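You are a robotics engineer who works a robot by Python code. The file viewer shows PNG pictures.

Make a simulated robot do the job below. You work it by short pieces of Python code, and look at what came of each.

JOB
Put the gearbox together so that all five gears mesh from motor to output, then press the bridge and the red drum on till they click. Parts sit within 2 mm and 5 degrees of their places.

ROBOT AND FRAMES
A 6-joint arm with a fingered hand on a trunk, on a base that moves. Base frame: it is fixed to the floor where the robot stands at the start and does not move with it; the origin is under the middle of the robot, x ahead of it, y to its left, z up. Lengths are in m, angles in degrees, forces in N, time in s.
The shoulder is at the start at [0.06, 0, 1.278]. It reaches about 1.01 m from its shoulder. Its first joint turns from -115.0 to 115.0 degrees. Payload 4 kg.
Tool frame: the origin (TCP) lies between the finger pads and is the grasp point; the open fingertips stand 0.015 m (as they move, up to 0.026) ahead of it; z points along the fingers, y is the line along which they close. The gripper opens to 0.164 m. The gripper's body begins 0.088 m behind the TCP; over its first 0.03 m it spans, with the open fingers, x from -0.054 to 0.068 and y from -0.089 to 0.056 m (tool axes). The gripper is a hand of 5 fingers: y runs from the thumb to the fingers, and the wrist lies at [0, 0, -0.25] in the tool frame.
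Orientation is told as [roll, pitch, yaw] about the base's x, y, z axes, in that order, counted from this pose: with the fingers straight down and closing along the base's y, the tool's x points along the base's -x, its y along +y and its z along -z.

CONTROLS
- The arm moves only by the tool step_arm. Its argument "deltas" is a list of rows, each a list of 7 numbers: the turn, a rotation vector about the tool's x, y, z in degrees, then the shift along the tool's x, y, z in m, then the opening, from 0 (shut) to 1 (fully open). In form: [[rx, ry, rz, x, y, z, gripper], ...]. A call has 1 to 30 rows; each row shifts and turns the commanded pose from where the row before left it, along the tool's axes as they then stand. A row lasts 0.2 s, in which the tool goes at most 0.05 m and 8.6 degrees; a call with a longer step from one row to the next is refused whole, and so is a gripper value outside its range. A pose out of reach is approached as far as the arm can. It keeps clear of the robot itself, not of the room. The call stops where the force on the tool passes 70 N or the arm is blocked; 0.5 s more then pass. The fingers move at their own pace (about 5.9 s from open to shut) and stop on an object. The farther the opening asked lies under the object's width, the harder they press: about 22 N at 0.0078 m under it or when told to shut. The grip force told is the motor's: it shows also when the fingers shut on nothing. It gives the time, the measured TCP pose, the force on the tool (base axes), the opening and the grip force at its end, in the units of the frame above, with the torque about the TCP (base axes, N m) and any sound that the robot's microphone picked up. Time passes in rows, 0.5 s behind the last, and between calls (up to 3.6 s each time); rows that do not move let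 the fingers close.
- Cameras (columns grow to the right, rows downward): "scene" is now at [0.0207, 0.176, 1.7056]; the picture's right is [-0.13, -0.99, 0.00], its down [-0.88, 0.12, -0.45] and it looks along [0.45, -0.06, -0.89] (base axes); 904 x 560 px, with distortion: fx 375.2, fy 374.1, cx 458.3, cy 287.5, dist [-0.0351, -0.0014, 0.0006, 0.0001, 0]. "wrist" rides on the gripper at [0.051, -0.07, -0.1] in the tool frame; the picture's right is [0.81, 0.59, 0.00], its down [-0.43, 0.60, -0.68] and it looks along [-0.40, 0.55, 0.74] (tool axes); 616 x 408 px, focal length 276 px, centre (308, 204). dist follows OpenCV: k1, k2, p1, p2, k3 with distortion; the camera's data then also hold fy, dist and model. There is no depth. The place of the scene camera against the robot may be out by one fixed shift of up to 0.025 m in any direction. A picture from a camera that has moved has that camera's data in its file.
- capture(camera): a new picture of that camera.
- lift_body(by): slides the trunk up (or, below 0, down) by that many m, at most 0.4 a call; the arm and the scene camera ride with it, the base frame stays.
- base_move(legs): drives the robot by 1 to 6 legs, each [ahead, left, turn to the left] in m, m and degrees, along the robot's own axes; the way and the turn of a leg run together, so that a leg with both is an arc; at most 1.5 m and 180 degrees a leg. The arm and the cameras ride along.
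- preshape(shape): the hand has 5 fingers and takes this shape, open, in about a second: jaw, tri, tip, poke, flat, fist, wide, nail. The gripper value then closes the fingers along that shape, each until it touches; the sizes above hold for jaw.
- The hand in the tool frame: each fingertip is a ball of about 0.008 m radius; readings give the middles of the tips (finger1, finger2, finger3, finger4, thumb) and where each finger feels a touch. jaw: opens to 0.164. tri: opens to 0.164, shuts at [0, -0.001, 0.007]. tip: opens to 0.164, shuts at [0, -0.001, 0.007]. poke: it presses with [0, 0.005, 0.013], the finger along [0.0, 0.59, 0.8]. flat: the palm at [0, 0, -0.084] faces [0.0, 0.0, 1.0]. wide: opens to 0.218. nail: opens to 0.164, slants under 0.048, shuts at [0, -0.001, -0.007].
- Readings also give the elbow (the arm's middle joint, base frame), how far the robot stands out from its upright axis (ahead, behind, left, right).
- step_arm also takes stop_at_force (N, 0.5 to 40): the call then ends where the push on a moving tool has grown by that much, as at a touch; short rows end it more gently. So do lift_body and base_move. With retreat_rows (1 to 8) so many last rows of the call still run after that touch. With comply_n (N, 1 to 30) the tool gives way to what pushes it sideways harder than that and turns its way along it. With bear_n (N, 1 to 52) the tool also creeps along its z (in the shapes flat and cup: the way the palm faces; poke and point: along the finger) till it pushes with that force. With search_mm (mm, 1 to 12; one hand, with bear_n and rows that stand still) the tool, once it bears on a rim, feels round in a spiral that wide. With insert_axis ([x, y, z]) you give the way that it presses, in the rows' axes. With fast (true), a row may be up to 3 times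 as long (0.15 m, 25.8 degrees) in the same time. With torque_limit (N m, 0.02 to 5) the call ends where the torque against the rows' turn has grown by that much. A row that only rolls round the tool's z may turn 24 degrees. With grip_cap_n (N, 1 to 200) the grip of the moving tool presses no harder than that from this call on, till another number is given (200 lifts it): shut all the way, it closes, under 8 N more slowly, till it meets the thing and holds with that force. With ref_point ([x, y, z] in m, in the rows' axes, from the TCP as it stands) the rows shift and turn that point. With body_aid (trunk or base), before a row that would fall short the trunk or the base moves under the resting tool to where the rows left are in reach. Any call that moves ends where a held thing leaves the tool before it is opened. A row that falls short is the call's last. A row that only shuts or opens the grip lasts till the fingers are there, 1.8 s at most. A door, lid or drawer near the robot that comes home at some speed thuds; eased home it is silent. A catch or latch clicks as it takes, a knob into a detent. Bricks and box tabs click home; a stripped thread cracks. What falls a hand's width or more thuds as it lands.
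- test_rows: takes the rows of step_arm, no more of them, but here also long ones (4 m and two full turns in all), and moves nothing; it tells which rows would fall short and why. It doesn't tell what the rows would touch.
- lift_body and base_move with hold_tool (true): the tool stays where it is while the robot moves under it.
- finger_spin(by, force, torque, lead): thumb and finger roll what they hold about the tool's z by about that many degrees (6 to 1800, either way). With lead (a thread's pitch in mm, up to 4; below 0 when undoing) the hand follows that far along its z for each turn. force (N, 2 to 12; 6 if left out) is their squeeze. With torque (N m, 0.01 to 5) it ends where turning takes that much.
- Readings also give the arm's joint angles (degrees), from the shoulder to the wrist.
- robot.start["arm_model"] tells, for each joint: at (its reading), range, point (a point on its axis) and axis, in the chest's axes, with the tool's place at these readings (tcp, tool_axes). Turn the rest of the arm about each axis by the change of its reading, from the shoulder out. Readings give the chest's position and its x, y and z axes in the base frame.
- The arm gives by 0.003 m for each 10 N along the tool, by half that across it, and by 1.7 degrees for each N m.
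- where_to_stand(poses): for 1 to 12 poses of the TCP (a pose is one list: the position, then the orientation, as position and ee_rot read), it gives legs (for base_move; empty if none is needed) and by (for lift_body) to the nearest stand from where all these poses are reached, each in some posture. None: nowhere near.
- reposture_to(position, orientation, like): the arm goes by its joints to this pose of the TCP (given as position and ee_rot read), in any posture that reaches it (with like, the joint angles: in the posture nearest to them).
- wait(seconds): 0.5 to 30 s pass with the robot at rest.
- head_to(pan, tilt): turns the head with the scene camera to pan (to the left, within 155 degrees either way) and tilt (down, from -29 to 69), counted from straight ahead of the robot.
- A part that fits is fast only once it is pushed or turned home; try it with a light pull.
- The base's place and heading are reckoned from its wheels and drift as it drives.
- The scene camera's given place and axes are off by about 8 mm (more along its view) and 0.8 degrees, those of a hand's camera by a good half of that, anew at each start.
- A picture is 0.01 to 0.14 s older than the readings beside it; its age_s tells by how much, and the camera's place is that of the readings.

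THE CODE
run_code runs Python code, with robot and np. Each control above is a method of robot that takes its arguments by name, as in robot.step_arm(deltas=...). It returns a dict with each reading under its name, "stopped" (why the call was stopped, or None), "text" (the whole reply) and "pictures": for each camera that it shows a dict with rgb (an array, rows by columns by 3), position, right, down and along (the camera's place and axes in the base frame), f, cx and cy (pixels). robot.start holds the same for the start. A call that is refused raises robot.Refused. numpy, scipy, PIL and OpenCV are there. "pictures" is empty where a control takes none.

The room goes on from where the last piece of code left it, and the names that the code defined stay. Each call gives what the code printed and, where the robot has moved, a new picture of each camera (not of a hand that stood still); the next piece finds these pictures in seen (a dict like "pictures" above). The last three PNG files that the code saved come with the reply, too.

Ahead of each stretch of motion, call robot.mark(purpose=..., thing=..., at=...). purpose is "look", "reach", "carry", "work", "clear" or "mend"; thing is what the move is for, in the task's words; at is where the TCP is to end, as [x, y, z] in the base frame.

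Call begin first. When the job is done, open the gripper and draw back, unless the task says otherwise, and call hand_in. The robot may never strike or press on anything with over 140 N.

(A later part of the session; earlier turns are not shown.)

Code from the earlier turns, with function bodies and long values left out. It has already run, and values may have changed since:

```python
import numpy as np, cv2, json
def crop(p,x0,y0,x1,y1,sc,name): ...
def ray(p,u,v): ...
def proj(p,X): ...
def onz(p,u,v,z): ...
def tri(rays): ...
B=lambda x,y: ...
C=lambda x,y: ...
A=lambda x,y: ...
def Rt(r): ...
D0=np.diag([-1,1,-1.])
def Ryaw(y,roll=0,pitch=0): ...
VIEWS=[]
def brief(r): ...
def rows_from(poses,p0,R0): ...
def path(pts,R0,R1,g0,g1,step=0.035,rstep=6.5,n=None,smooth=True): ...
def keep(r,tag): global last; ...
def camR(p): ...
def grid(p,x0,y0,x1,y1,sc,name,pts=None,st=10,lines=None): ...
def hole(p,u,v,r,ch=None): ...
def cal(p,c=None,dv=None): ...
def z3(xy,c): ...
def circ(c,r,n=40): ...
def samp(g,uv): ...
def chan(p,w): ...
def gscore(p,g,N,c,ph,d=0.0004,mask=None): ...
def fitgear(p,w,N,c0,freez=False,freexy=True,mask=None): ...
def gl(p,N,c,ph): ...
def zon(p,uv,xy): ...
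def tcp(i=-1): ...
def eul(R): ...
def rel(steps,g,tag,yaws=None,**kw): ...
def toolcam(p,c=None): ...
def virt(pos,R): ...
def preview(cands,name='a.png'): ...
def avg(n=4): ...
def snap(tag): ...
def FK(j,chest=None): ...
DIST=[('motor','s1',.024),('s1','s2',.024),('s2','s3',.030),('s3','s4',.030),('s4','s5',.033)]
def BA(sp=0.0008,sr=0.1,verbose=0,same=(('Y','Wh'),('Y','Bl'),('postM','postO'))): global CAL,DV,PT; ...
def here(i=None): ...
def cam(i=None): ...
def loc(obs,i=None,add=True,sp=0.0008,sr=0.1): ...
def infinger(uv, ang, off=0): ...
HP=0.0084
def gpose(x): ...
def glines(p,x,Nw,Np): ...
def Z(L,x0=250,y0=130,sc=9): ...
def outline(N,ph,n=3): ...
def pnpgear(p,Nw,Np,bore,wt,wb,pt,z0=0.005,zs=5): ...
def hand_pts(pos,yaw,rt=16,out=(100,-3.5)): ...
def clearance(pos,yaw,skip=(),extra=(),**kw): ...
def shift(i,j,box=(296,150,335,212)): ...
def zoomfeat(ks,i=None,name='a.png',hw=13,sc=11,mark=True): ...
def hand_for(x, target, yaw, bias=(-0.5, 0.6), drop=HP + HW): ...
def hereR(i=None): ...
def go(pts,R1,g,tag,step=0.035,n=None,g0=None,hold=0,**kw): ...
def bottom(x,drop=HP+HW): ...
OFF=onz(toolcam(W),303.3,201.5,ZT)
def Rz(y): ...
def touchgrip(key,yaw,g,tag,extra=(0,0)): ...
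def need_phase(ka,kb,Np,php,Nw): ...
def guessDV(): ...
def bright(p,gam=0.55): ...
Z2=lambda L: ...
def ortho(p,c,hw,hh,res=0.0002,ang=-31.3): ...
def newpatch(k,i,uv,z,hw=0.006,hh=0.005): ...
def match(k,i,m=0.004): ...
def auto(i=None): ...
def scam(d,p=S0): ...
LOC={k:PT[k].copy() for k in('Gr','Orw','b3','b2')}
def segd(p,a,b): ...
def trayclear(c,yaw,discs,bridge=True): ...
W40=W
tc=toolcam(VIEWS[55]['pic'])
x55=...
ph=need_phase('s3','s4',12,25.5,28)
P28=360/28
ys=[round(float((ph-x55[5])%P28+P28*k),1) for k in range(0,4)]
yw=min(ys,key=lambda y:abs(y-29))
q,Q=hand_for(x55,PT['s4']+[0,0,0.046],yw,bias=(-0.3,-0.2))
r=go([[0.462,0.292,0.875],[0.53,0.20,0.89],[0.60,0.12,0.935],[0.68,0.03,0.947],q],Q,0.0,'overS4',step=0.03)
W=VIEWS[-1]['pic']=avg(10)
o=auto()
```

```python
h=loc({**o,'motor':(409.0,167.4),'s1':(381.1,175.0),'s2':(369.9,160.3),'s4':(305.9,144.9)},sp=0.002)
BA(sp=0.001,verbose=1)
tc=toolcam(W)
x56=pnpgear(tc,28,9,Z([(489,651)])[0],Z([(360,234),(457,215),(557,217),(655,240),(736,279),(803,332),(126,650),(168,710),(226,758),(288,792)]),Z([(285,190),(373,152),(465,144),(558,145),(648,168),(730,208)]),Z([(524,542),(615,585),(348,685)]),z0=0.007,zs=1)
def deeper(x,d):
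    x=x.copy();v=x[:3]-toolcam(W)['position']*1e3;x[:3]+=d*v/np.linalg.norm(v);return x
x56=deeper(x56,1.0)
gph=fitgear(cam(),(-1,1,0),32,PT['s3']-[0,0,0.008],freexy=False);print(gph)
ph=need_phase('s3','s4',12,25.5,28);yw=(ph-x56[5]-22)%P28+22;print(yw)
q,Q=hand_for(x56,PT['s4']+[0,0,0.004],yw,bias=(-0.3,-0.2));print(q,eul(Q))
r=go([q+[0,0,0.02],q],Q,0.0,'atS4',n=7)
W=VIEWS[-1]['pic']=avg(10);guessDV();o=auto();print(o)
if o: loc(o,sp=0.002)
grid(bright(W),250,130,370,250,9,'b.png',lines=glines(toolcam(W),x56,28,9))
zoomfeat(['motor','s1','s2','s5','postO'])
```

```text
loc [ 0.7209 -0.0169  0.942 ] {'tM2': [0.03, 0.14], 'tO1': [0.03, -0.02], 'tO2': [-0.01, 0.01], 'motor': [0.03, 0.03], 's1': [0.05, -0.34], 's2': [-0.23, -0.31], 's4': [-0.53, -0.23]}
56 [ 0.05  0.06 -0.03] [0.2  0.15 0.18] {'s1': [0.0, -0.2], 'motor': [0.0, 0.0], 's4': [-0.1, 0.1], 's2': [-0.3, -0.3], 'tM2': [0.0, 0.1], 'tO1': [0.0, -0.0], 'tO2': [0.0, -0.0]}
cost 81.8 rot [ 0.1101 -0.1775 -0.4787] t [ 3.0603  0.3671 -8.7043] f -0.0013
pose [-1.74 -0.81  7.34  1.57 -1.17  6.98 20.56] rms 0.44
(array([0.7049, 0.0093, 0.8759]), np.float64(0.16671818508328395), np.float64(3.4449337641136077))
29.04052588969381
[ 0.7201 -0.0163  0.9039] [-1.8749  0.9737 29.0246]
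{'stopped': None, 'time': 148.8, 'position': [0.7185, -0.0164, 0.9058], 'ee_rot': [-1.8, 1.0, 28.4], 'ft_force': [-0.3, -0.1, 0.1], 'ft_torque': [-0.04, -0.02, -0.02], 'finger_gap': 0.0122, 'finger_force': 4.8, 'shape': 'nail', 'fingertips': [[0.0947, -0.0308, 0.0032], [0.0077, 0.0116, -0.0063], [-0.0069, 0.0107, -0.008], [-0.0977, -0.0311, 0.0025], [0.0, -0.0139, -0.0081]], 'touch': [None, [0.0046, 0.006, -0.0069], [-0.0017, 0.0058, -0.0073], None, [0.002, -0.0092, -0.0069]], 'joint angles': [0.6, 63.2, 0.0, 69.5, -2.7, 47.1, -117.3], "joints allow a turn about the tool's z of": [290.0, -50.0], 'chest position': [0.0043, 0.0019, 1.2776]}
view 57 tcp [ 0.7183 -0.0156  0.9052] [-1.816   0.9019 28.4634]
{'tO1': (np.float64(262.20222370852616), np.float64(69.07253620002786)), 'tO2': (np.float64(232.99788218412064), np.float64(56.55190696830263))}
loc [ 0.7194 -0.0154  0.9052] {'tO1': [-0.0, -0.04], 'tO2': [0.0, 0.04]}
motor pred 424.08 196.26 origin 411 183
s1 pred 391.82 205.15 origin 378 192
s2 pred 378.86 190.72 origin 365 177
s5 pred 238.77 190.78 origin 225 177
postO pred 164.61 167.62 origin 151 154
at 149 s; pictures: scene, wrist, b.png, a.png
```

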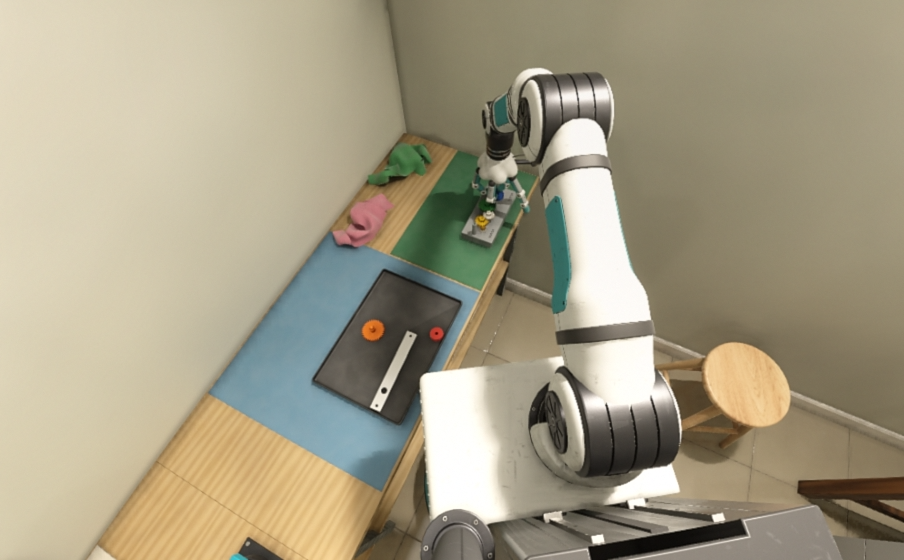

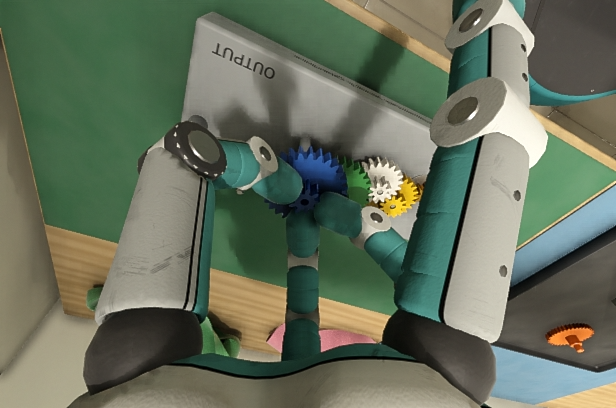

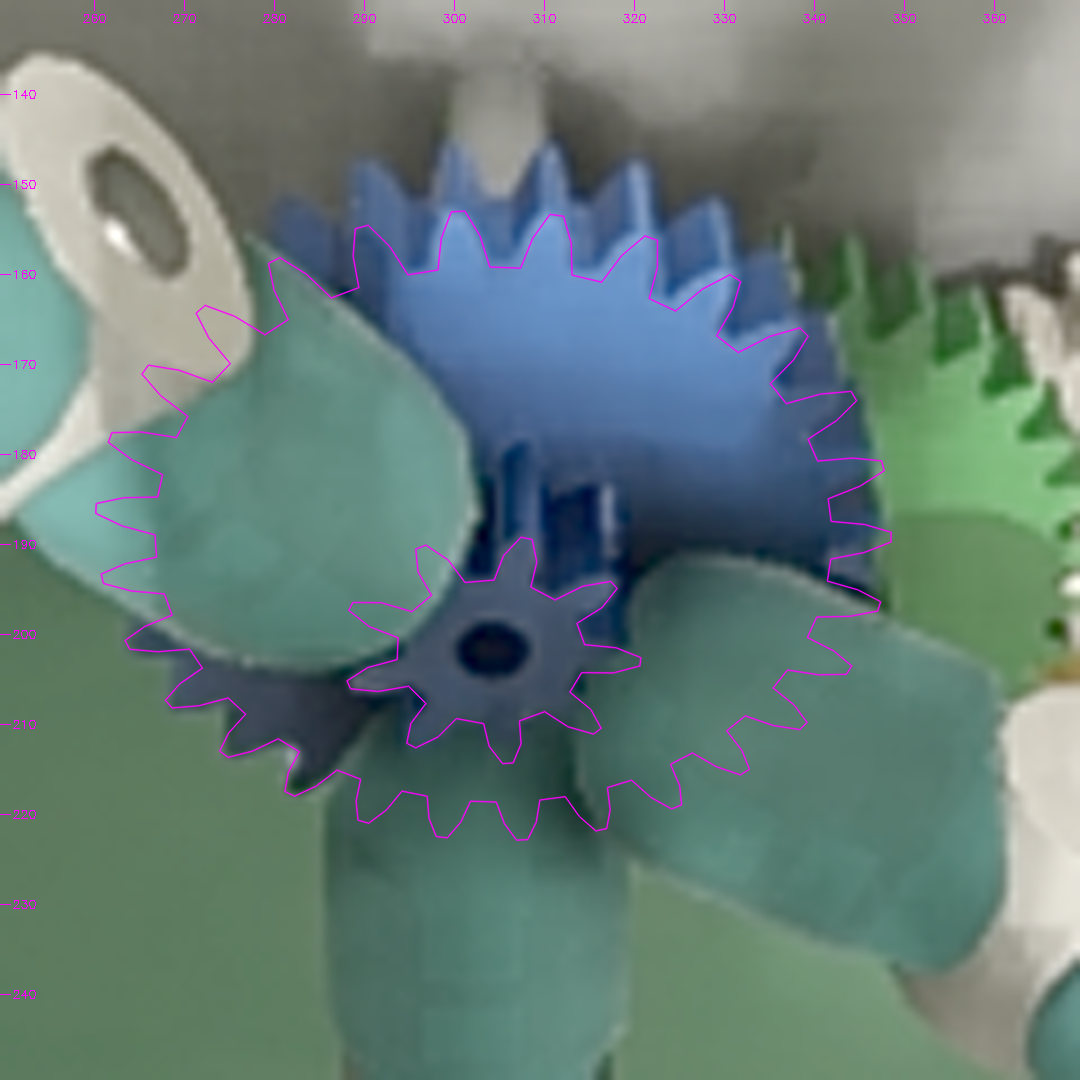

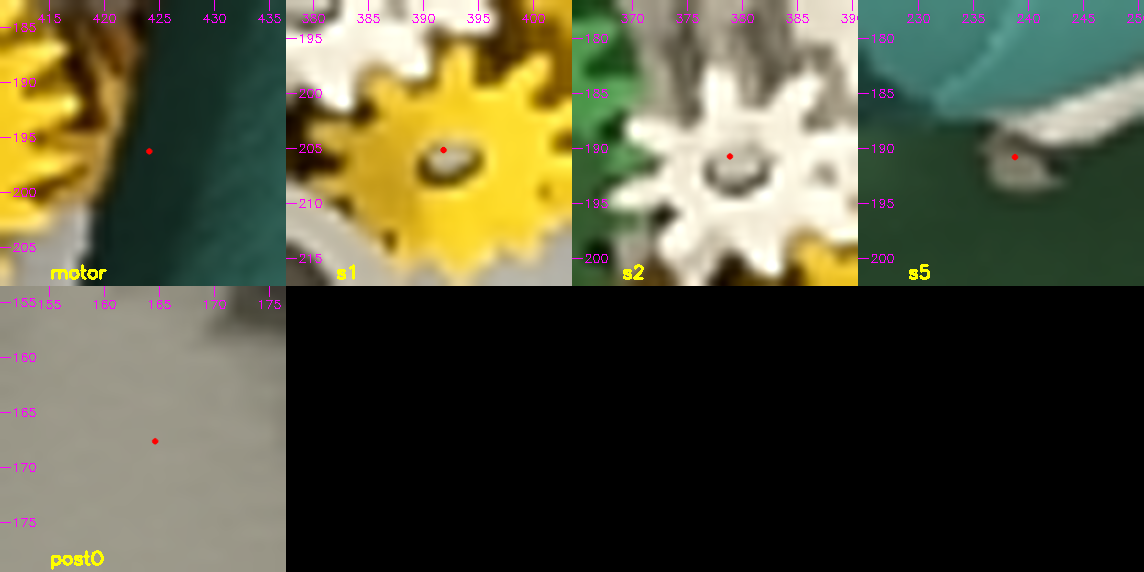

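```python
h=loc({**o,'s1':(392.4,205.9),'s2':(379.5,191.4),'s5':(238.9,191.4)},sp=0.002)
tc=toolcam(W)
x57=pnpgear(tc,28,9,Z([(492,649)])[0],Z([(452,214),(553,215),(652,238),(733,276),(801,329),(126,650),(168,711),(226,759),(290,794)]),Z([(280,195),(365,158),(456,142),(549,142),(638,161),(722,200)]),Z([(526,540),(617,583),(350,686)]),z0=0.007,zs=1)
x57=deeper(x57,1.0)
d=PT['s4']-bottom(x57);print(d,PT['s4']-bottom(x56),proj(cam(),PT['s4']-[0,0,0.04]))
dy=(ph-x57[5]-22)%P28+22-eul(hereR())[2];print(dy)
assert np.abs(d[:2]).max()<0.002 and d[2]<-0.002
r=rel([[d[0]*.6,d[1]*.6,-0.0006],[d[0]*.3,d[1]*.3,-0.0008]]+[[0,0,-0.0007]]*10,0.0,'ins4',stop_at_force=2.5,yaws=[dy/2]*2+[0]*10)
W=VIEWS[-1]['pic']=avg(8);guessDV();o=auto()
if o: loc(o,sp=0.002)
print(PT['s4']-bottom(x57))
grid(bright(W),250,130,370,250,9,'b.png',lines=glines(toolcam(W),x57,28,9))
zoomfeat(['s1','s2','s5','postO'])
```

```text
loc [ 0.7196 -0.0152  0.9044] {'tO1': [0.08, 0.01], 'tO2': [-0.06, 0.02], 's1': [0.0, -0.12], 's2': [-0.06, -0.06], 's5': [-0.2, 0.07]}
pose [-1.86 -0.78  7.24  0.66 -1.84 -5.52 20.66] rms 0.41
[ 0.0004 -0.001  -0.0044] [ 0.0005 -0.0011 -0.0045] [[304.9323 142.2937]]
0.2339131326747257
{'stopped': None, 'time': 151.5, 'position': [0.7201, -0.0177, 0.898], 'ee_rot': [-1.8, 1.0, 29.0], 'ft_force': [-0.9, 0.9, 0.0], 'ft_torque': [0.01, 0.0, 0.0], 'finger_gap': 0.0123, 'finger_force': 5.1, 'shape': 'nail', 'fingertips': [[0.0947, -0.0308, 0.0032], [0.0083, 0.0109, -0.0086], [-0.0069, 0.0107, -0.008], [-0.0977, -0.0311, 0.0025], [0.0, -0.0139, -0.0081]], 'touch': [None, [0.0036, 0.0059, -0.0059], [-0.0018, 0.006, -0.0065], None, [0.0017, -0.0092, -0.0073]], 'joint angles': [0.7, 64.2, 0.0, 68.8, -2.8, 46.8, -117.8], "joints allow a turn about the tool's z of": [290.0, -50.0], 'chest position':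 [0.0043, 0.002, 1.2776]}
view 58 tcp [ 0.7197 -0.0163  0.8975] [-1.8219  1.0209 28.8495]
loc [ 0.7203 -0.0167  0.8972] {'tO1': [-0.02, -0.01], 'tO2': [0.02, 0.01]}
[-0.0003  0.0006  0.0028]
s1 pred 394.81 214.62 origin 381 201
s2 pred 382.1 200.64 origin 369 187
s5 pred 237.75 201.74 origin 224 188
postO pred 160.4 177.99 origin 147 164
at 152 s; pictures: scene, wrist, b.png, a.png
```

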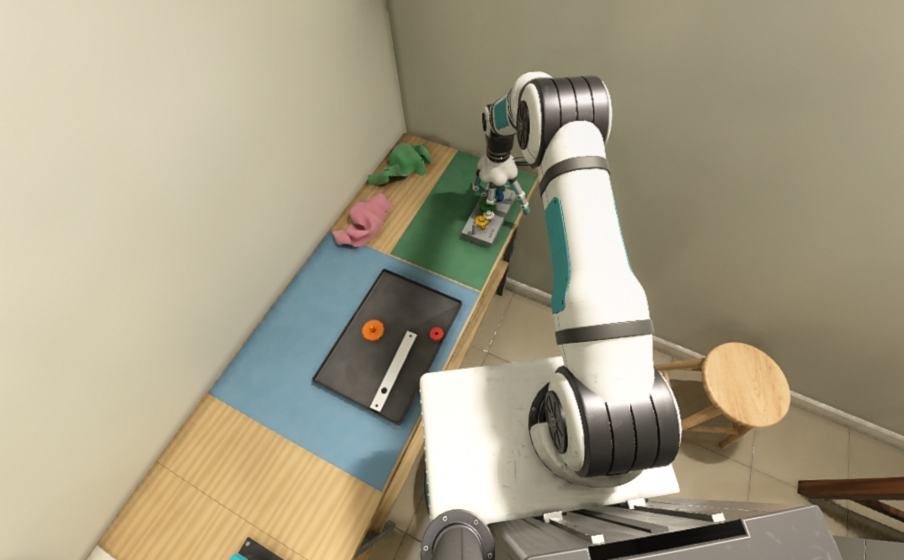

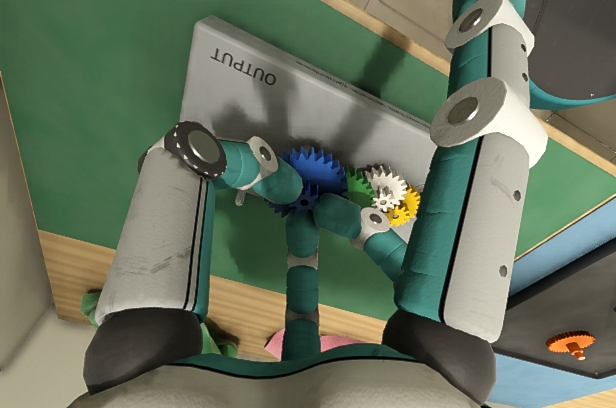

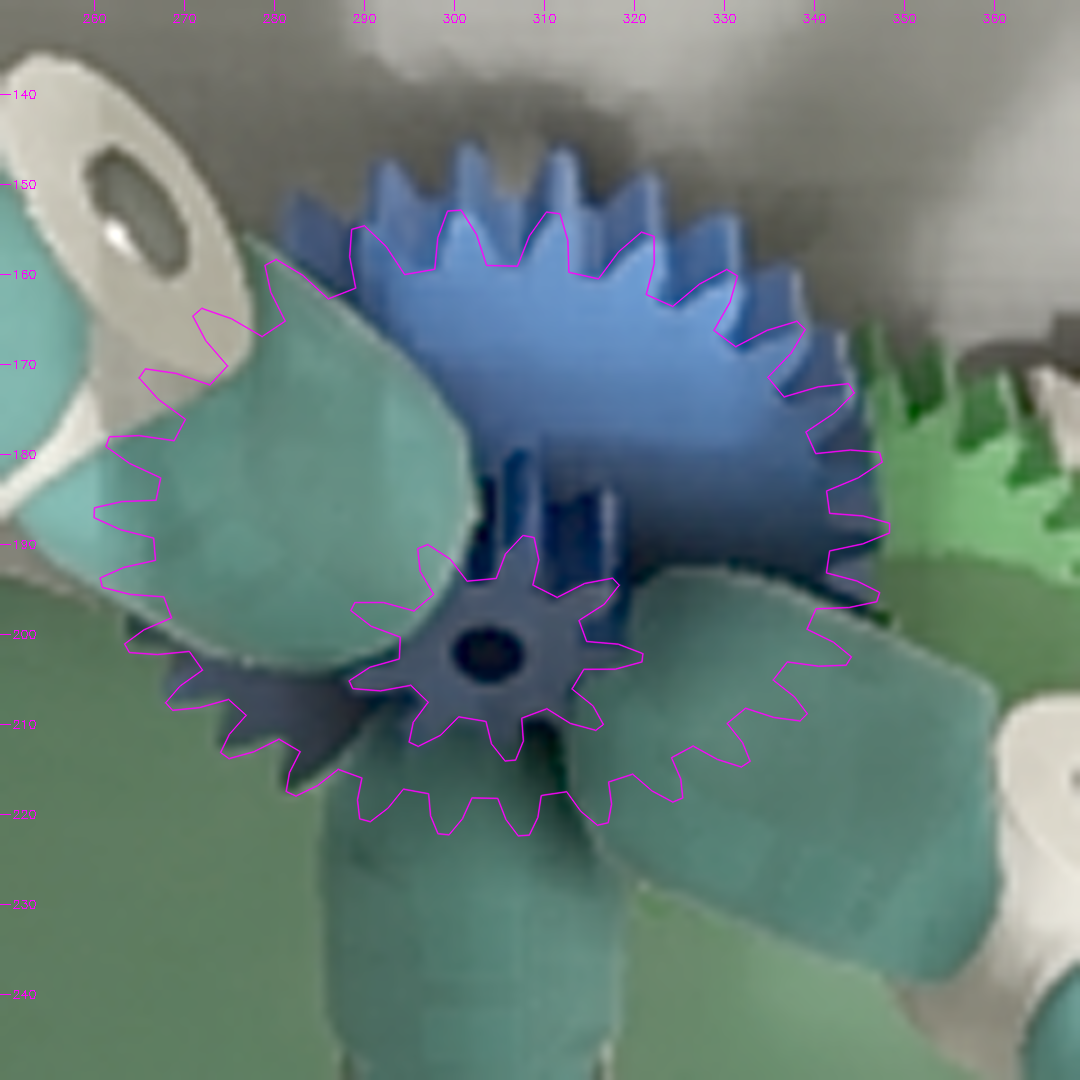

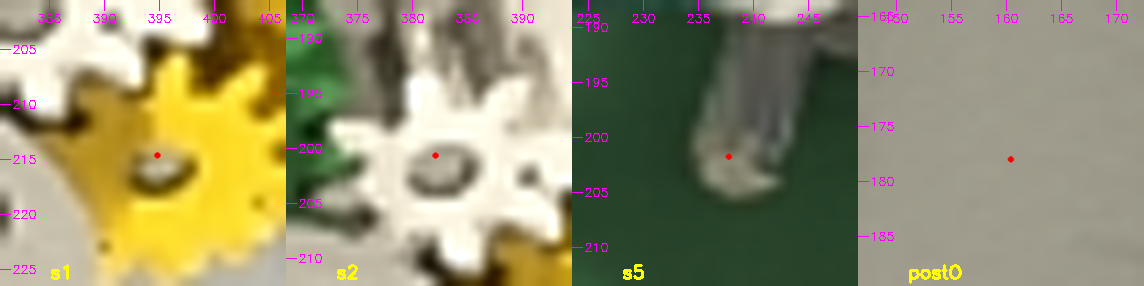

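```python
h=loc({**o,'s1':(395.3,215.6),'s2':(382.6,201.6),'s5':(238.2,203.0)},sp=0.002)
print(PT['s4']-bottom(x57))
r=rel([[-0.0001,0.0001,-0.0008]]*2+[[0,0,-0.0008]]*14,0.0,'ins4b',stop_at_force=3)
W=VIEWS[-1]['pic']=avg(8);guessDV();o=auto()
if o: loc(o,sp=0.002)
print(PT['s4']-bottom(x57))
grid(bright(W),250,130,370,250,9,'b.png',lines=glines(toolcam(W),x57,28,9))
zoomfeat(['s1','s2','s4','s5'])
```

```text
loc [ 0.7205 -0.0165  0.8962] {'tO1': [0.09, 0.08], 'tO2': [-0.07, -0.01], 's1': [0.13, -0.16], 's2': [0.14, -0.13], 's5': [-0.57, -0.34]}
[-0.0006  0.0004  0.0038]
{'stopped': "stopped in row 16: the force on the tool changed by as much as was asked; the commanded pose now lies on the row's line, as far along as the tool got", 'time': 155.4, 'position': [0.7194, -0.0171, 0.8856], 'ee_rot': [-1.8, 1.0, 29.0], 'ft_force': [0.0, 0.6, 0.8], 'ft_torque': [0.02, 0.01, 0.01], 'finger_gap': 0.0123, 'finger_force': 5.1, 'shape': 'nail', 'fingertips': [[0.0947, -0.0308, 0.0032], [0.0083, 0.0109, -0.0086], [-0.0069, 0.0107, -0.008], [-0.0977, -0.0311, 0.0025], [0.0, -0.0139, -0.0081]], 'touch': [None, [0.0045, 0.007, -0.0058], [-0.0031, 0.007, -0.0053], None, [0.0016, -0.0097, -0.0069]], 'joint angles': [0.7, 65.5, 0.0, 68.1, -2.8, 46.2, -117.8], "joints allow a turn about the tool's z of": [290.0, -50.0], 'chest position': [0.0042, 0.002, 1.2776], 'stopped in row 16': "the force on the tool changed by as much as was asked; the commanded pose now lies on the row's line, as far along as the tool got"}
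view 59 tcp [ 0.7192 -0.0166  0.8861] [-1.9046  0.9586 28.8644]
loc [ 0.7203 -0.0167  0.8859] {'tO1': [-0.01, -0.0], 'tO2': [0.0, 0.0]}
[-0.0004  0.0006  0.0141]
s1 pred 398.78 226.55 origin 385 213
s2 pred 385.82 213.16 origin 372 200
s4 pred 304.17 202.06 origin 291 189
s5 pred 232.89 216.95 origin 219 203
at 155 s; pictures: scene, wrist, b.png, a.png
```

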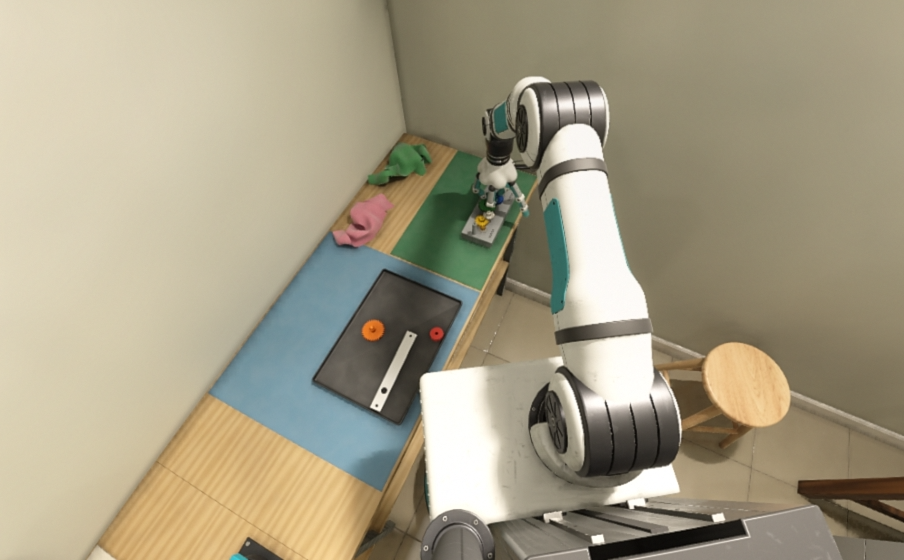

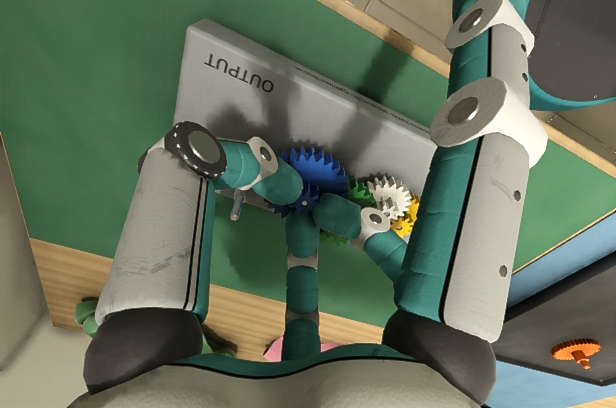

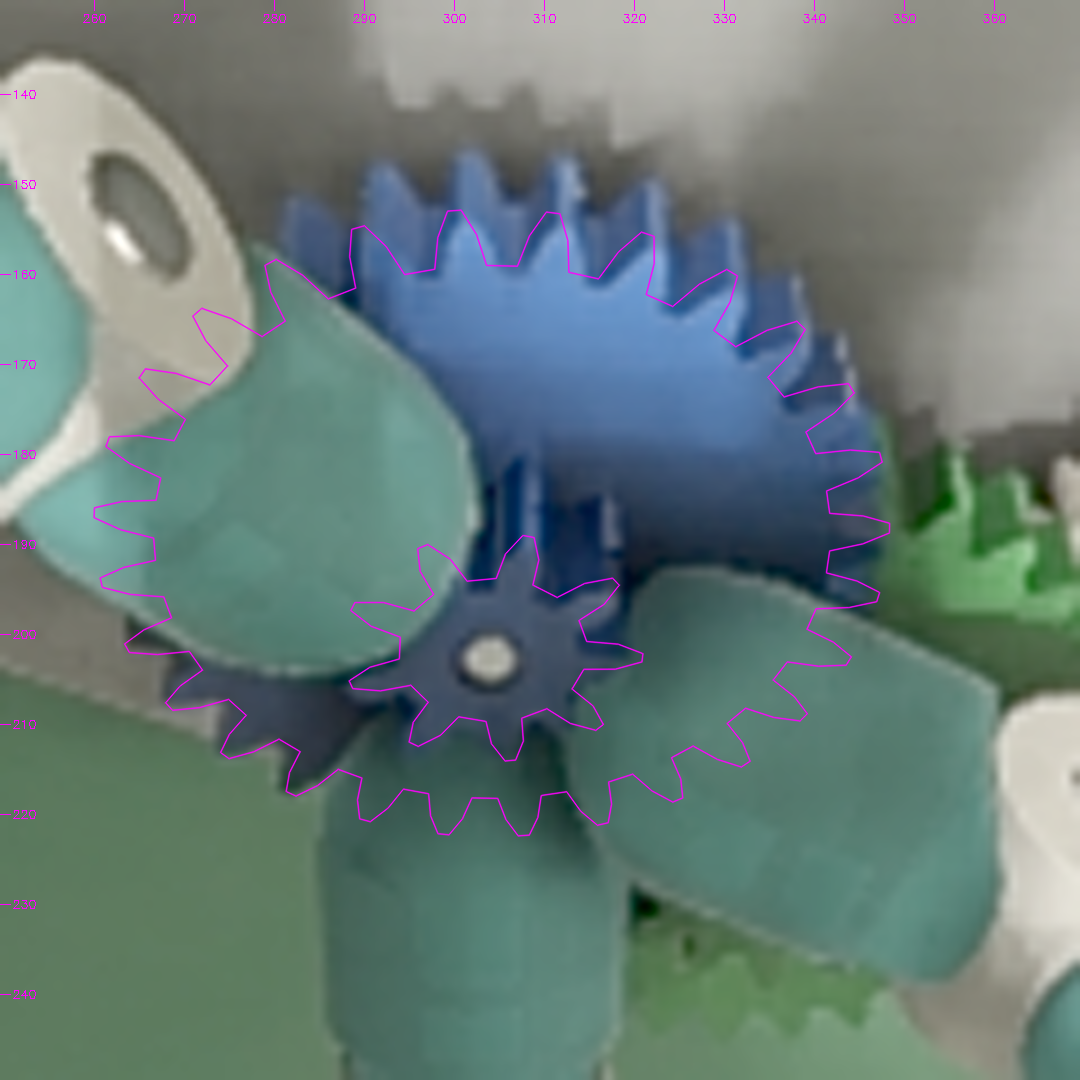

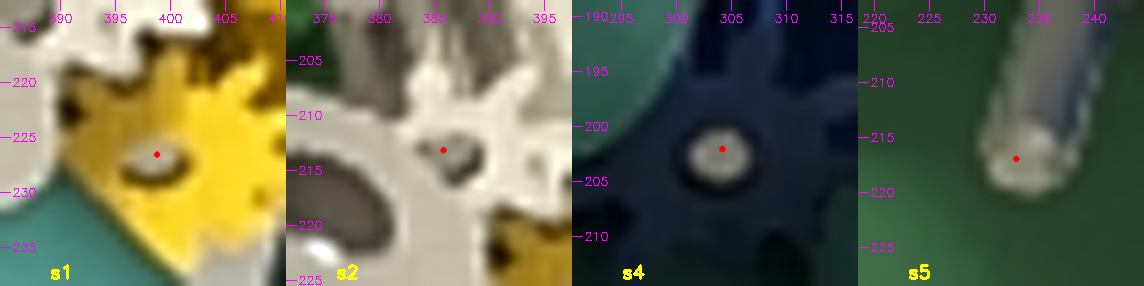

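```python
h=loc({**o,'s1':(398.4,227.0),'s2':(386.0,213.4),'s4':(304.0,202.7),'s5':(233.8,217.6)},sp=0.002)
print('s4 in hand',D0@hereR().T@(PT['s4']-here()),x57)
robot.mark(purpose='clear',thing='blue gear',at=[0.72,-0.017,0.938])
r=rel([[0,0,0]]*2+[[0,0,0.001],[0,0,0.003],[0,0,0.008],[0,0,0.014],[0,0,0.016],[0,0,0.010]],0.14,'relB')
W=VIEWS[-1]['pic']=avg(8);guessDV();o=auto()
if o: loc(o,sp=0.002)
grid(W,250,90,430,210,6,'a.png',pts=proj(cam(),np.array([PT[k] for k in('motor','s1','s2','s3','s4')])))
print(fitgear(cam(),(-1,0,1),28,PT['s4']-[0,0,0.008]),fitgear(cam(),(0,0,1),9,PT['s4']+[0,0,0.0005]),(x57[6]+28.9)%40)
for y in range(-70,50,10): print(y,trayclear(LOC['Orw'],y,[('rd',PT['Rd'],.018)]),clearance(PT['s5']-[0,0,.0065],y,skip=('s1','s2','s3','s4','s5'),extra=[('wh',PT['s2'],.0165),('ye',PT['s1'],.0195)]))
p=cam(40)
for N in(35,36,37): print(N,fitgear(p,(1,0,-1),N,LOC['Orw']))
p=cam(30)
for uv in[(380.6,287.8),(381.9,295)]: print(zon(p,uv,LOC['Orw']))
grid(W40,195,175,270,250,12,'b.png')
```

```text
loc [ 0.7205 -0.0168  0.8856] {'tO1': [0.03, 0.07], 'tO2': [-0.01, 0.02], 's1': [0.36, -0.17], 's2': [-0.15, 0.06], 's4': [0.21, -0.33], 's5': [-0.99, -0.35]}
s4 in hand [-0.0014  0.0004  0.0065] [-1.4502 -0.243   6.4967  0.6596 -1.8363 -5.5219 20.6575]
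{'stopped': None, 'time': 158.3, 'position': [0.7187, -0.0168, 0.937], 'ee_rot': [-1.8, 1.0, 28.8], 'ft_force': [-0.5, -0.1, 0.7], 'ft_torque': [-0.02, 0.0, 0.03], 'finger_gap': 0.0237, 'finger_force': 0.1, 'shape': 'nail', 'fingertips': [[0.1108, -0.036, -0.0095], [0.0125, 0.0158, -0.0084], [-0.0105, 0.0148, -0.0072], [-0.112, -0.0367, -0.0114], [0.0004, -0.0193, -0.008]], 'joint angles': [0.8, 59.6, 0.0, 70.9, -2.6, 49.4, -118.0], "joints allow a turn about the tool's z of": [290.0, -50.0], 'chest position': [0.0042, 0.0019, 1.2776]}
view 60 tcp [ 0.7199 -0.0169  0.9382] [-1.847   0.9196 28.9999]
loc [ 0.7203 -0.017   0.9378] {'tM2': [0.0, 0.0], 'tO1': [-0.01, -0.04], 'tO2': [0.0, 0.04]}
(array([ 0.7192, -0.0171,  0.8841]), np.float64(8.89057876700948), np.float64(9.080678437405698)) (array([ 0.7192, -0.017 ,  0.8926]), np.float64(7.912766521920171), np.float64(20.82676647772307)) 9.557489142317259
-70 [(('f4', 'bridge'), 8), (('f1', 'rim'), 12)] [(('f3', 'postO'), -1.8), (('f1', 'ye'), 21.8)]
-60 [(('f4', 'bridge'), 25), (('f1', 'rim'), 32)] [(('f3', 'postO'), 3.0), (('f1', 'ye'), 13.1)]
-50 [(('f1', 'rim'), 38), (('f4', 'bridge'), 41)] [(('f1', 'wh'), 7.7), (('f3', 'postO'), 8.2)]
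-40 [(('f1', 'rim'), 39), (('f4', 'rim'), 45)] [(('f1', 'wh'), 4.6), (('f3', 'postO'), 12.3)]
-30 [(('f1', 'bridge'), 36), (('f4', 'rim'), 37)] [(('f1', 'wh'), 5.2), (('f1', 'ye'), 14.5)]
-20 [(('f1', 'bridge'), 17), (('f4', 'rim'), 33)] [(('f1', 'wh'), 12.0), (('f3', 'postO'), 19.2)]
-10 [(('f1', 'bridge'), -1), (('f4', 'rim'), 33)] [(('th', 'postO'), 20.2), (('f3', 'postO'), 21.9)]
0 [(('f1', 'bridge'), -16), (('f4', 'rim'), 22)] [(('th', 'postO'), 17.2), (('f3', 'postO'), 24.5)]
10 [(('f1', 'bridge'), -19), (('f4', 'rim'), 3)] [(('th', 'postO'), 13.7), (('f3', 'postO'), 27.0)]
20 [(('f1', 'bridge'), -19), (('f4', 'rim'), -11)] [(('th', 'postO'), 9.9), (('f3', 'postO'), 29.4)]
30 [(('f1', 'bridge'), -22), (('f4', 'rim'), -9)] [(('th', 'postO'), 5.0), (('f3', 'postO'), 31.5)]
40 [(('f1', 'bridge'), -19), (('f4', 'rim'), 2)] [(('th', 'postO'), -0.1), (('f2', 'wh'), 33.1)]
35 (array([0.3814, 0.3496, 0.8327]), np.float64(5.677865569767237), np.float64(8.447474692553747))
36 (array([0.3813, 0.3485, 0.8327]), np.float64(7.766997351240333), np.float64(9.166779576577035))
37 (array([0.3814, 0.3473, 0.8327]), np.float64(0.3172876426355933), np.float64(8.75825581076654))
[0.3814 0.3475 0.844 ]
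[0.3815 0.3476 0.8517]
at 158 s; pictures: scene, wrist, a.png, b.png
```

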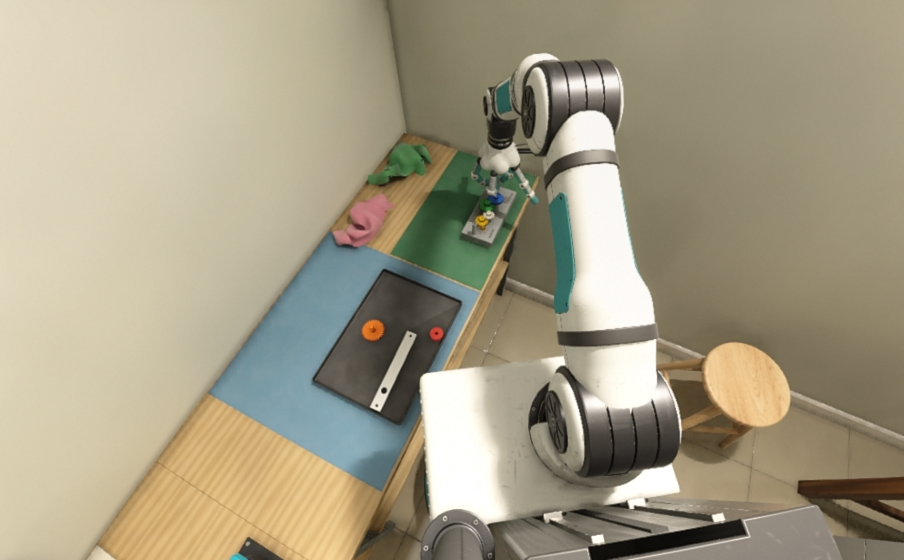

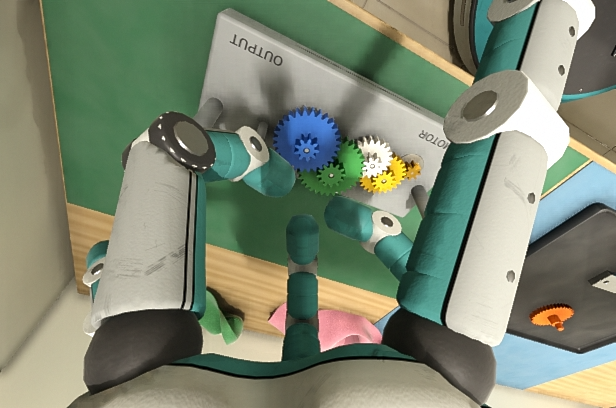

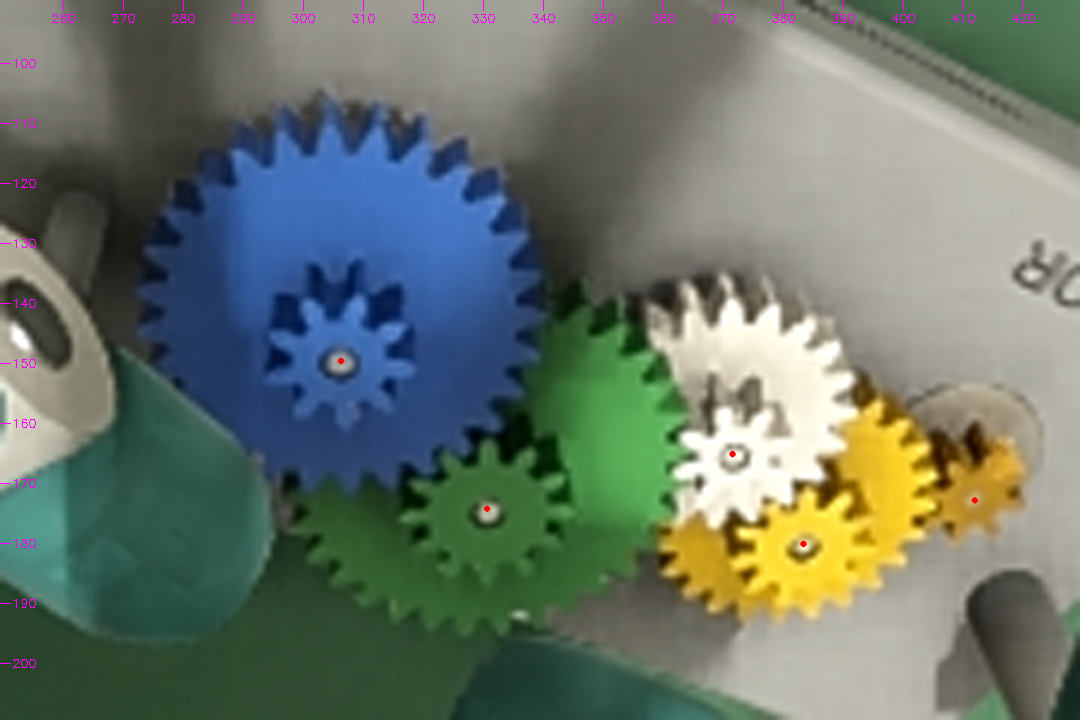

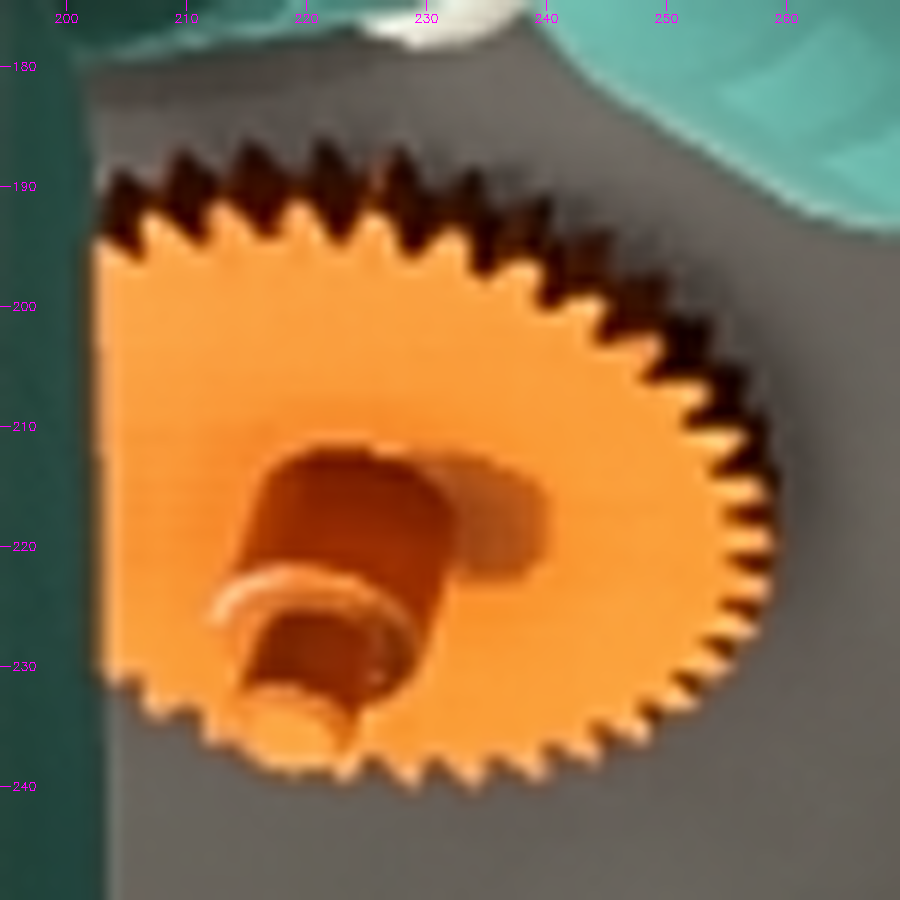

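```python
loc({**o,'motor':(411.8,172.8),'s1':(383.4,180.4),'s2':(371.8,165.3),'s3':(330.6,174.9),'s4':(306.1,150.0)},sp=0.002)
robot.mark(purpose='reach',thing='orange gear',at=[0.3817,0.348,0.834])
r=go([[0.69,0.02,0.95],[0.46,0.265,0.945],[0.388,0.341,0.92],[0.3825,0.3482,0.872]],Ryaw(-25),0.12,'hoverO',step=0.04)
W=VIEWS[-1]['pic'];guessDV()
grid(W,250,100,370,220,9,'b.png',pts=proj(cam(),LOC['Orw']))
print(fitgear(cam(),(1,0,-1),36,LOC['Orw'],freez=True))
```

```text
loc [ 0.7203 -0.0171  0.9377] {'tM2': [0.01, 0.06], 'tO1': [-0.03, -0.02], 'tO2': [-0.03, 0.05], 'motor': [0.16, 0.15], 's1': [-0.0, -0.19], 's2': [-0.2, -0.04], 's3': [0.07, -0.54], 's4': [0.24, -0.27]}
{'stopped': None, 'time': 162.3, 'position': [0.3829, 0.3487, 0.8737], 'ee_rot': [-0.2, 0.1, -24.9], 'ft_force': [-1.0, 1.1, 0.7], 'ft_torque': [0.01, 0.0, 0.0], 'finger_gap': 0.0197, 'finger_force': 0.1, 'shape': 'nail', 'fingertips': [[0.1125, -0.0371, -0.0112], [0.0111, 0.0154, -0.0072], [-0.0114, 0.0139, -0.008], [-0.1125, -0.0379, -0.011], [-0.0001, -0.0178, -0.0071]], 'joint angles': [-47.2, 47.7, 0.0, 110.6, 0.4, 21.8, -18.3], "joints allow a turn about the tool's z of": [190.0, -150.0], 'chest position': [0.0026, 0.0033, 1.2775]}
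view 61 tcp [0.3817 0.3492 0.8738] [ -0.2804   0.1684 -24.9064]
(array([0.3815, 0.3471, 0.8342]), np.float64(7.963887789092231), np.float64(15.618928459416276))
at 162 s; pictures: scene, wrist, b.png
```

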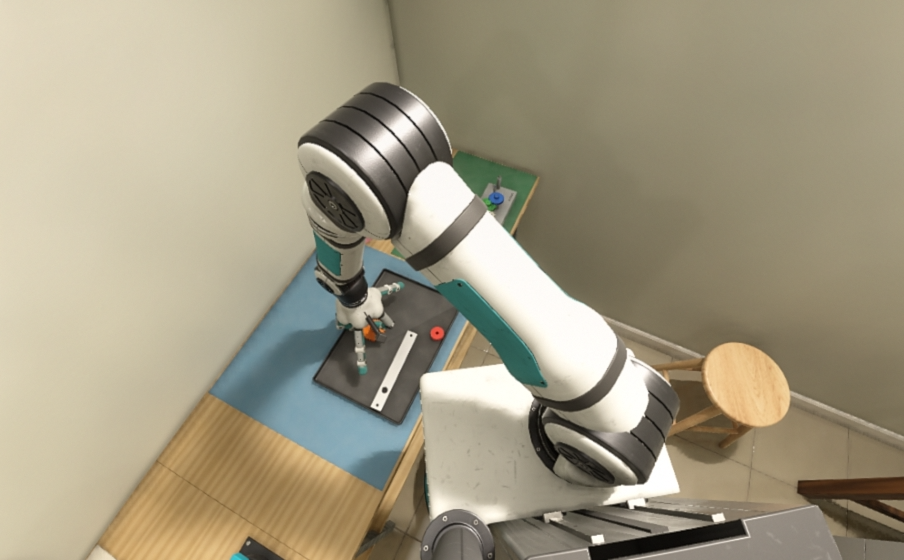

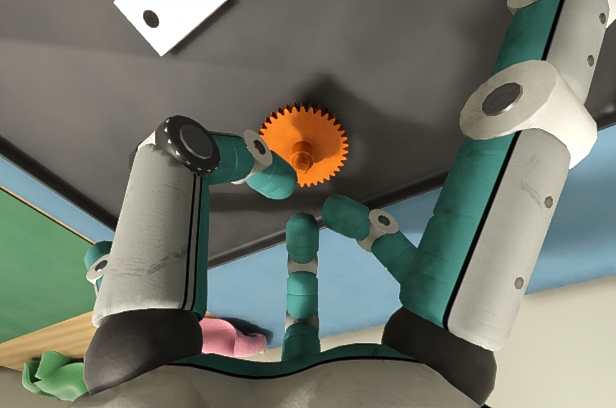

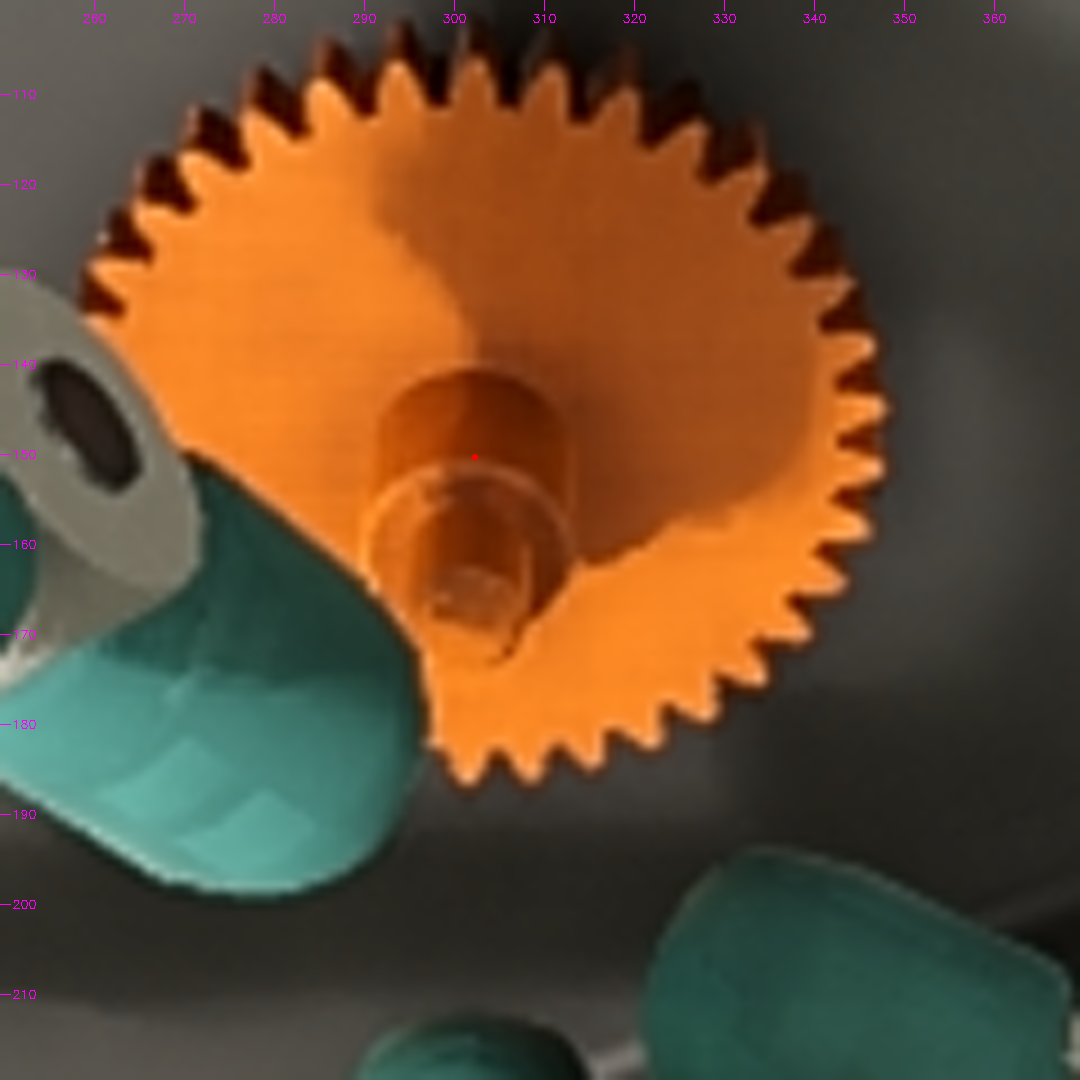

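```python
f=fitgear(cam(),(1,0,-1),36,LOC['Orw']);PT['Or']=f[0]+[0,0,HP];print(PT['Or'])
for uv in[(301.6,160.8),(301.4,168)]: print(zon(cam(),uv,f[0])-f[0])
q=PT['Or']-Rz(-25)@(OFF+[0,0.0004,0])+[0,0,0.007]
r=go([q+[0,0,0.012],q],Ryaw(-25),0.12,'lowO',n=5);guessDV()
f=fitgear(cam(),(1,0,-1),36,f[0]);PT['Or']=f[0]+[0,0,HP];print(f)
r=touchgrip('Or',-25,0.12,'O',extra=(0,0.0004))
W=VIEWS[-1]['pic']
grid(W,240,125,370,245,8,'a.png')
if r['stopped'] and here()[2]<0.837:
    r=rel([[0,0,0]]*8,[0.12]*2+[0.0]*6,'gripO',grip_cap_n=6,bear_n=4)
    robot.mark(purpose='carry',thing='orange gear',at=[0.753,-0.018,0.893])
    if 0.009<r['finger_gap']<0.018:
        r=rel([[0,0,0.001],[0,0,0.002],[0,0,0.004],[0,0,0.005],[0,0,0.004]],0.0,'liftO')
        W=VIEWS[-1]['pic']=avg(10)
        grid(W,240,125,370,245,8,'c.png')
```

```text
[0.3822 0.3475 0.8411]
[-0.      0.0001  0.0115]
[-0.0001  0.0001  0.0188]
{'stopped': None, 'time': 163.5, 'position': [0.383, 0.3479, 0.8404], 'ee_rot': [0.4, 0.0, -24.9], 'ft_force': [-0.3, -1.1, 0.7], 'ft_torque': [-0.01, -0.02, -0.03], 'finger_gap': 0.0197, 'finger_force': 0.0, 'shape': 'nail', 'fingertips': [[0.1125, -0.0371, -0.0112], [0.0111, 0.0154, -0.0072], [-0.0114, 0.0139, -0.008], [-0.1125, -0.0379, -0.011], [-0.0001, -0.0178, -0.0071]], 'joint angles': [-47.0, 52.3, 0.0, 108.9, 0.3, 18.3, -18.4], "joints allow a turn about the tool's z of": [190.0, -150.0], 'chest position': [0.0026, 0.0031, 1.2775]}
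view 62 tcp [0.3817 0.3469 0.8417] [  0.263   -0.038  -24.9357]
(array([0.3808, 0.3475, 0.8327]), np.float64(7.972652904633744), np.float64(9.635926170048576))
d [-0.0003 -0.     -0.0065]
{'stopped': "stopped in row 12: the force on the tool changed by as much as was asked; the commanded pose now lies on the row's line, as far along as the tool got", 'time': 166.4, 'position': [0.3821, 0.3476, 0.8339], 'ee_rot': [0.3, -0.1, -24.9], 'ft_force': [0.2, -0.2, 0.6], 'ft_torque': [-0.04, 0.0, 0.02], 'finger_gap': 0.0198, 'finger_force': 0.0, 'shape': 'nail', 'fingertips': [[0.1125, -0.0371, -0.0112], [0.0111, 0.0154, -0.0072], [-0.0114, 0.0139, -0.008], [-0.1125, -0.0379, -0.011], [-0.0001, -0.0178, -0.0071]], 'touch': [None, None, None, None, [0.0, -0.0173, 0.0002]], 'joint angles': [-47.0, 53.4, 0.0, 108.4, 0.3, 17.7, -18.3], "joints allow a turn about the tool's z of": [190.0, -150.0], 'chest position': [0.0024, 0.003, 1.2775], 'stopped in row 12': "the force on the tool changed by as much as was asked; the commanded pose now lies on the row's line, as far along as the tool got"}
view 63 tcp [0.383 0.348 0.833] [  0.3975  -0.0555 -24.9509]
{'stopped': None, 'time': 168.9, 'position': [0.3811, 0.3473, 0.833], 'ee_rot': [0.2, 0.1, -24.8], 'ft_force': [-0.8, 0.9, 4.8], 'mean force': [-0.13, -0.01, 3.41], 'ft_torque': [-0.03, 0.21, 0.03], 'finger_gap': 0.0119, 'finger_force': 6.4, 'shape': 'nail', 'fingertips': [[0.0981, -0.0322, -0.0006], [0.0076, 0.0117, -0.0081], [-0.0071, 0.0095, -0.0082], [-0.1001, -0.0323, 0.0002], [-0.0002, -0.0145, -0.0082]], 'touch': [[0.0982, -0.0318, 0.007], [0.005, 0.0075, -0.0071], [-0.0043, 0.0056, -0.0073], [-0.0994, -0.0336, 0.0062], [-0.0001, -0.0082, -0.008]], 'joint angles': [-47.0, 53.6, 0.0, 108.2, 0.6, 17.9, -18.7], "joints allow a turn about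 the tool's z of": [190.0, -150.0], 'chest position': [0.0021, 0.0028, 1.2775]}
view 64 tcp [0.3809 0.3484 0.8332] [  0.2633   0.147  -24.872 ]
{'stopped': None, 'time': 170.4, 'position': [0.3849, 0.3475, 0.8484], 'ee_rot': [0.4, -0.2, -24.9], 'ft_force': [-0.2, -0.2, -0.6], 'ft_torque': [0.01, 0.01, 0.03], 'finger_gap': 0.0119, 'finger_force': 5.8, 'shape': 'nail', 'fingertips': [[0.0893, -0.0292, 0.0049], [0.0076, 0.0095, -0.0078], [-0.0071, 0.0095, -0.0082], [-0.0899, -0.0292, 0.0048], [-0.0002, -0.0145, -0.0082]], 'touch': [None, [0.0045, 0.0058, -0.0077], [-0.0041, 0.0049, -0.0077], None, [-0.0002, -0.0072, -0.0084]], 'joint angles': [-46.9, 51.3, 0.0, 109.4, 0.3, 18.7, -18.4], "joints allow a turn about the tool's z of": [190.0, -150.0], 'chest position': [0.0024, 0.0029, 1.2775]}
view 65 tcp [0.3832 0.3471 0.8471] [  0.3093  -0.1113 -24.9093]
at 170 s; pictures: scene, wrist, a.png, c.png
```

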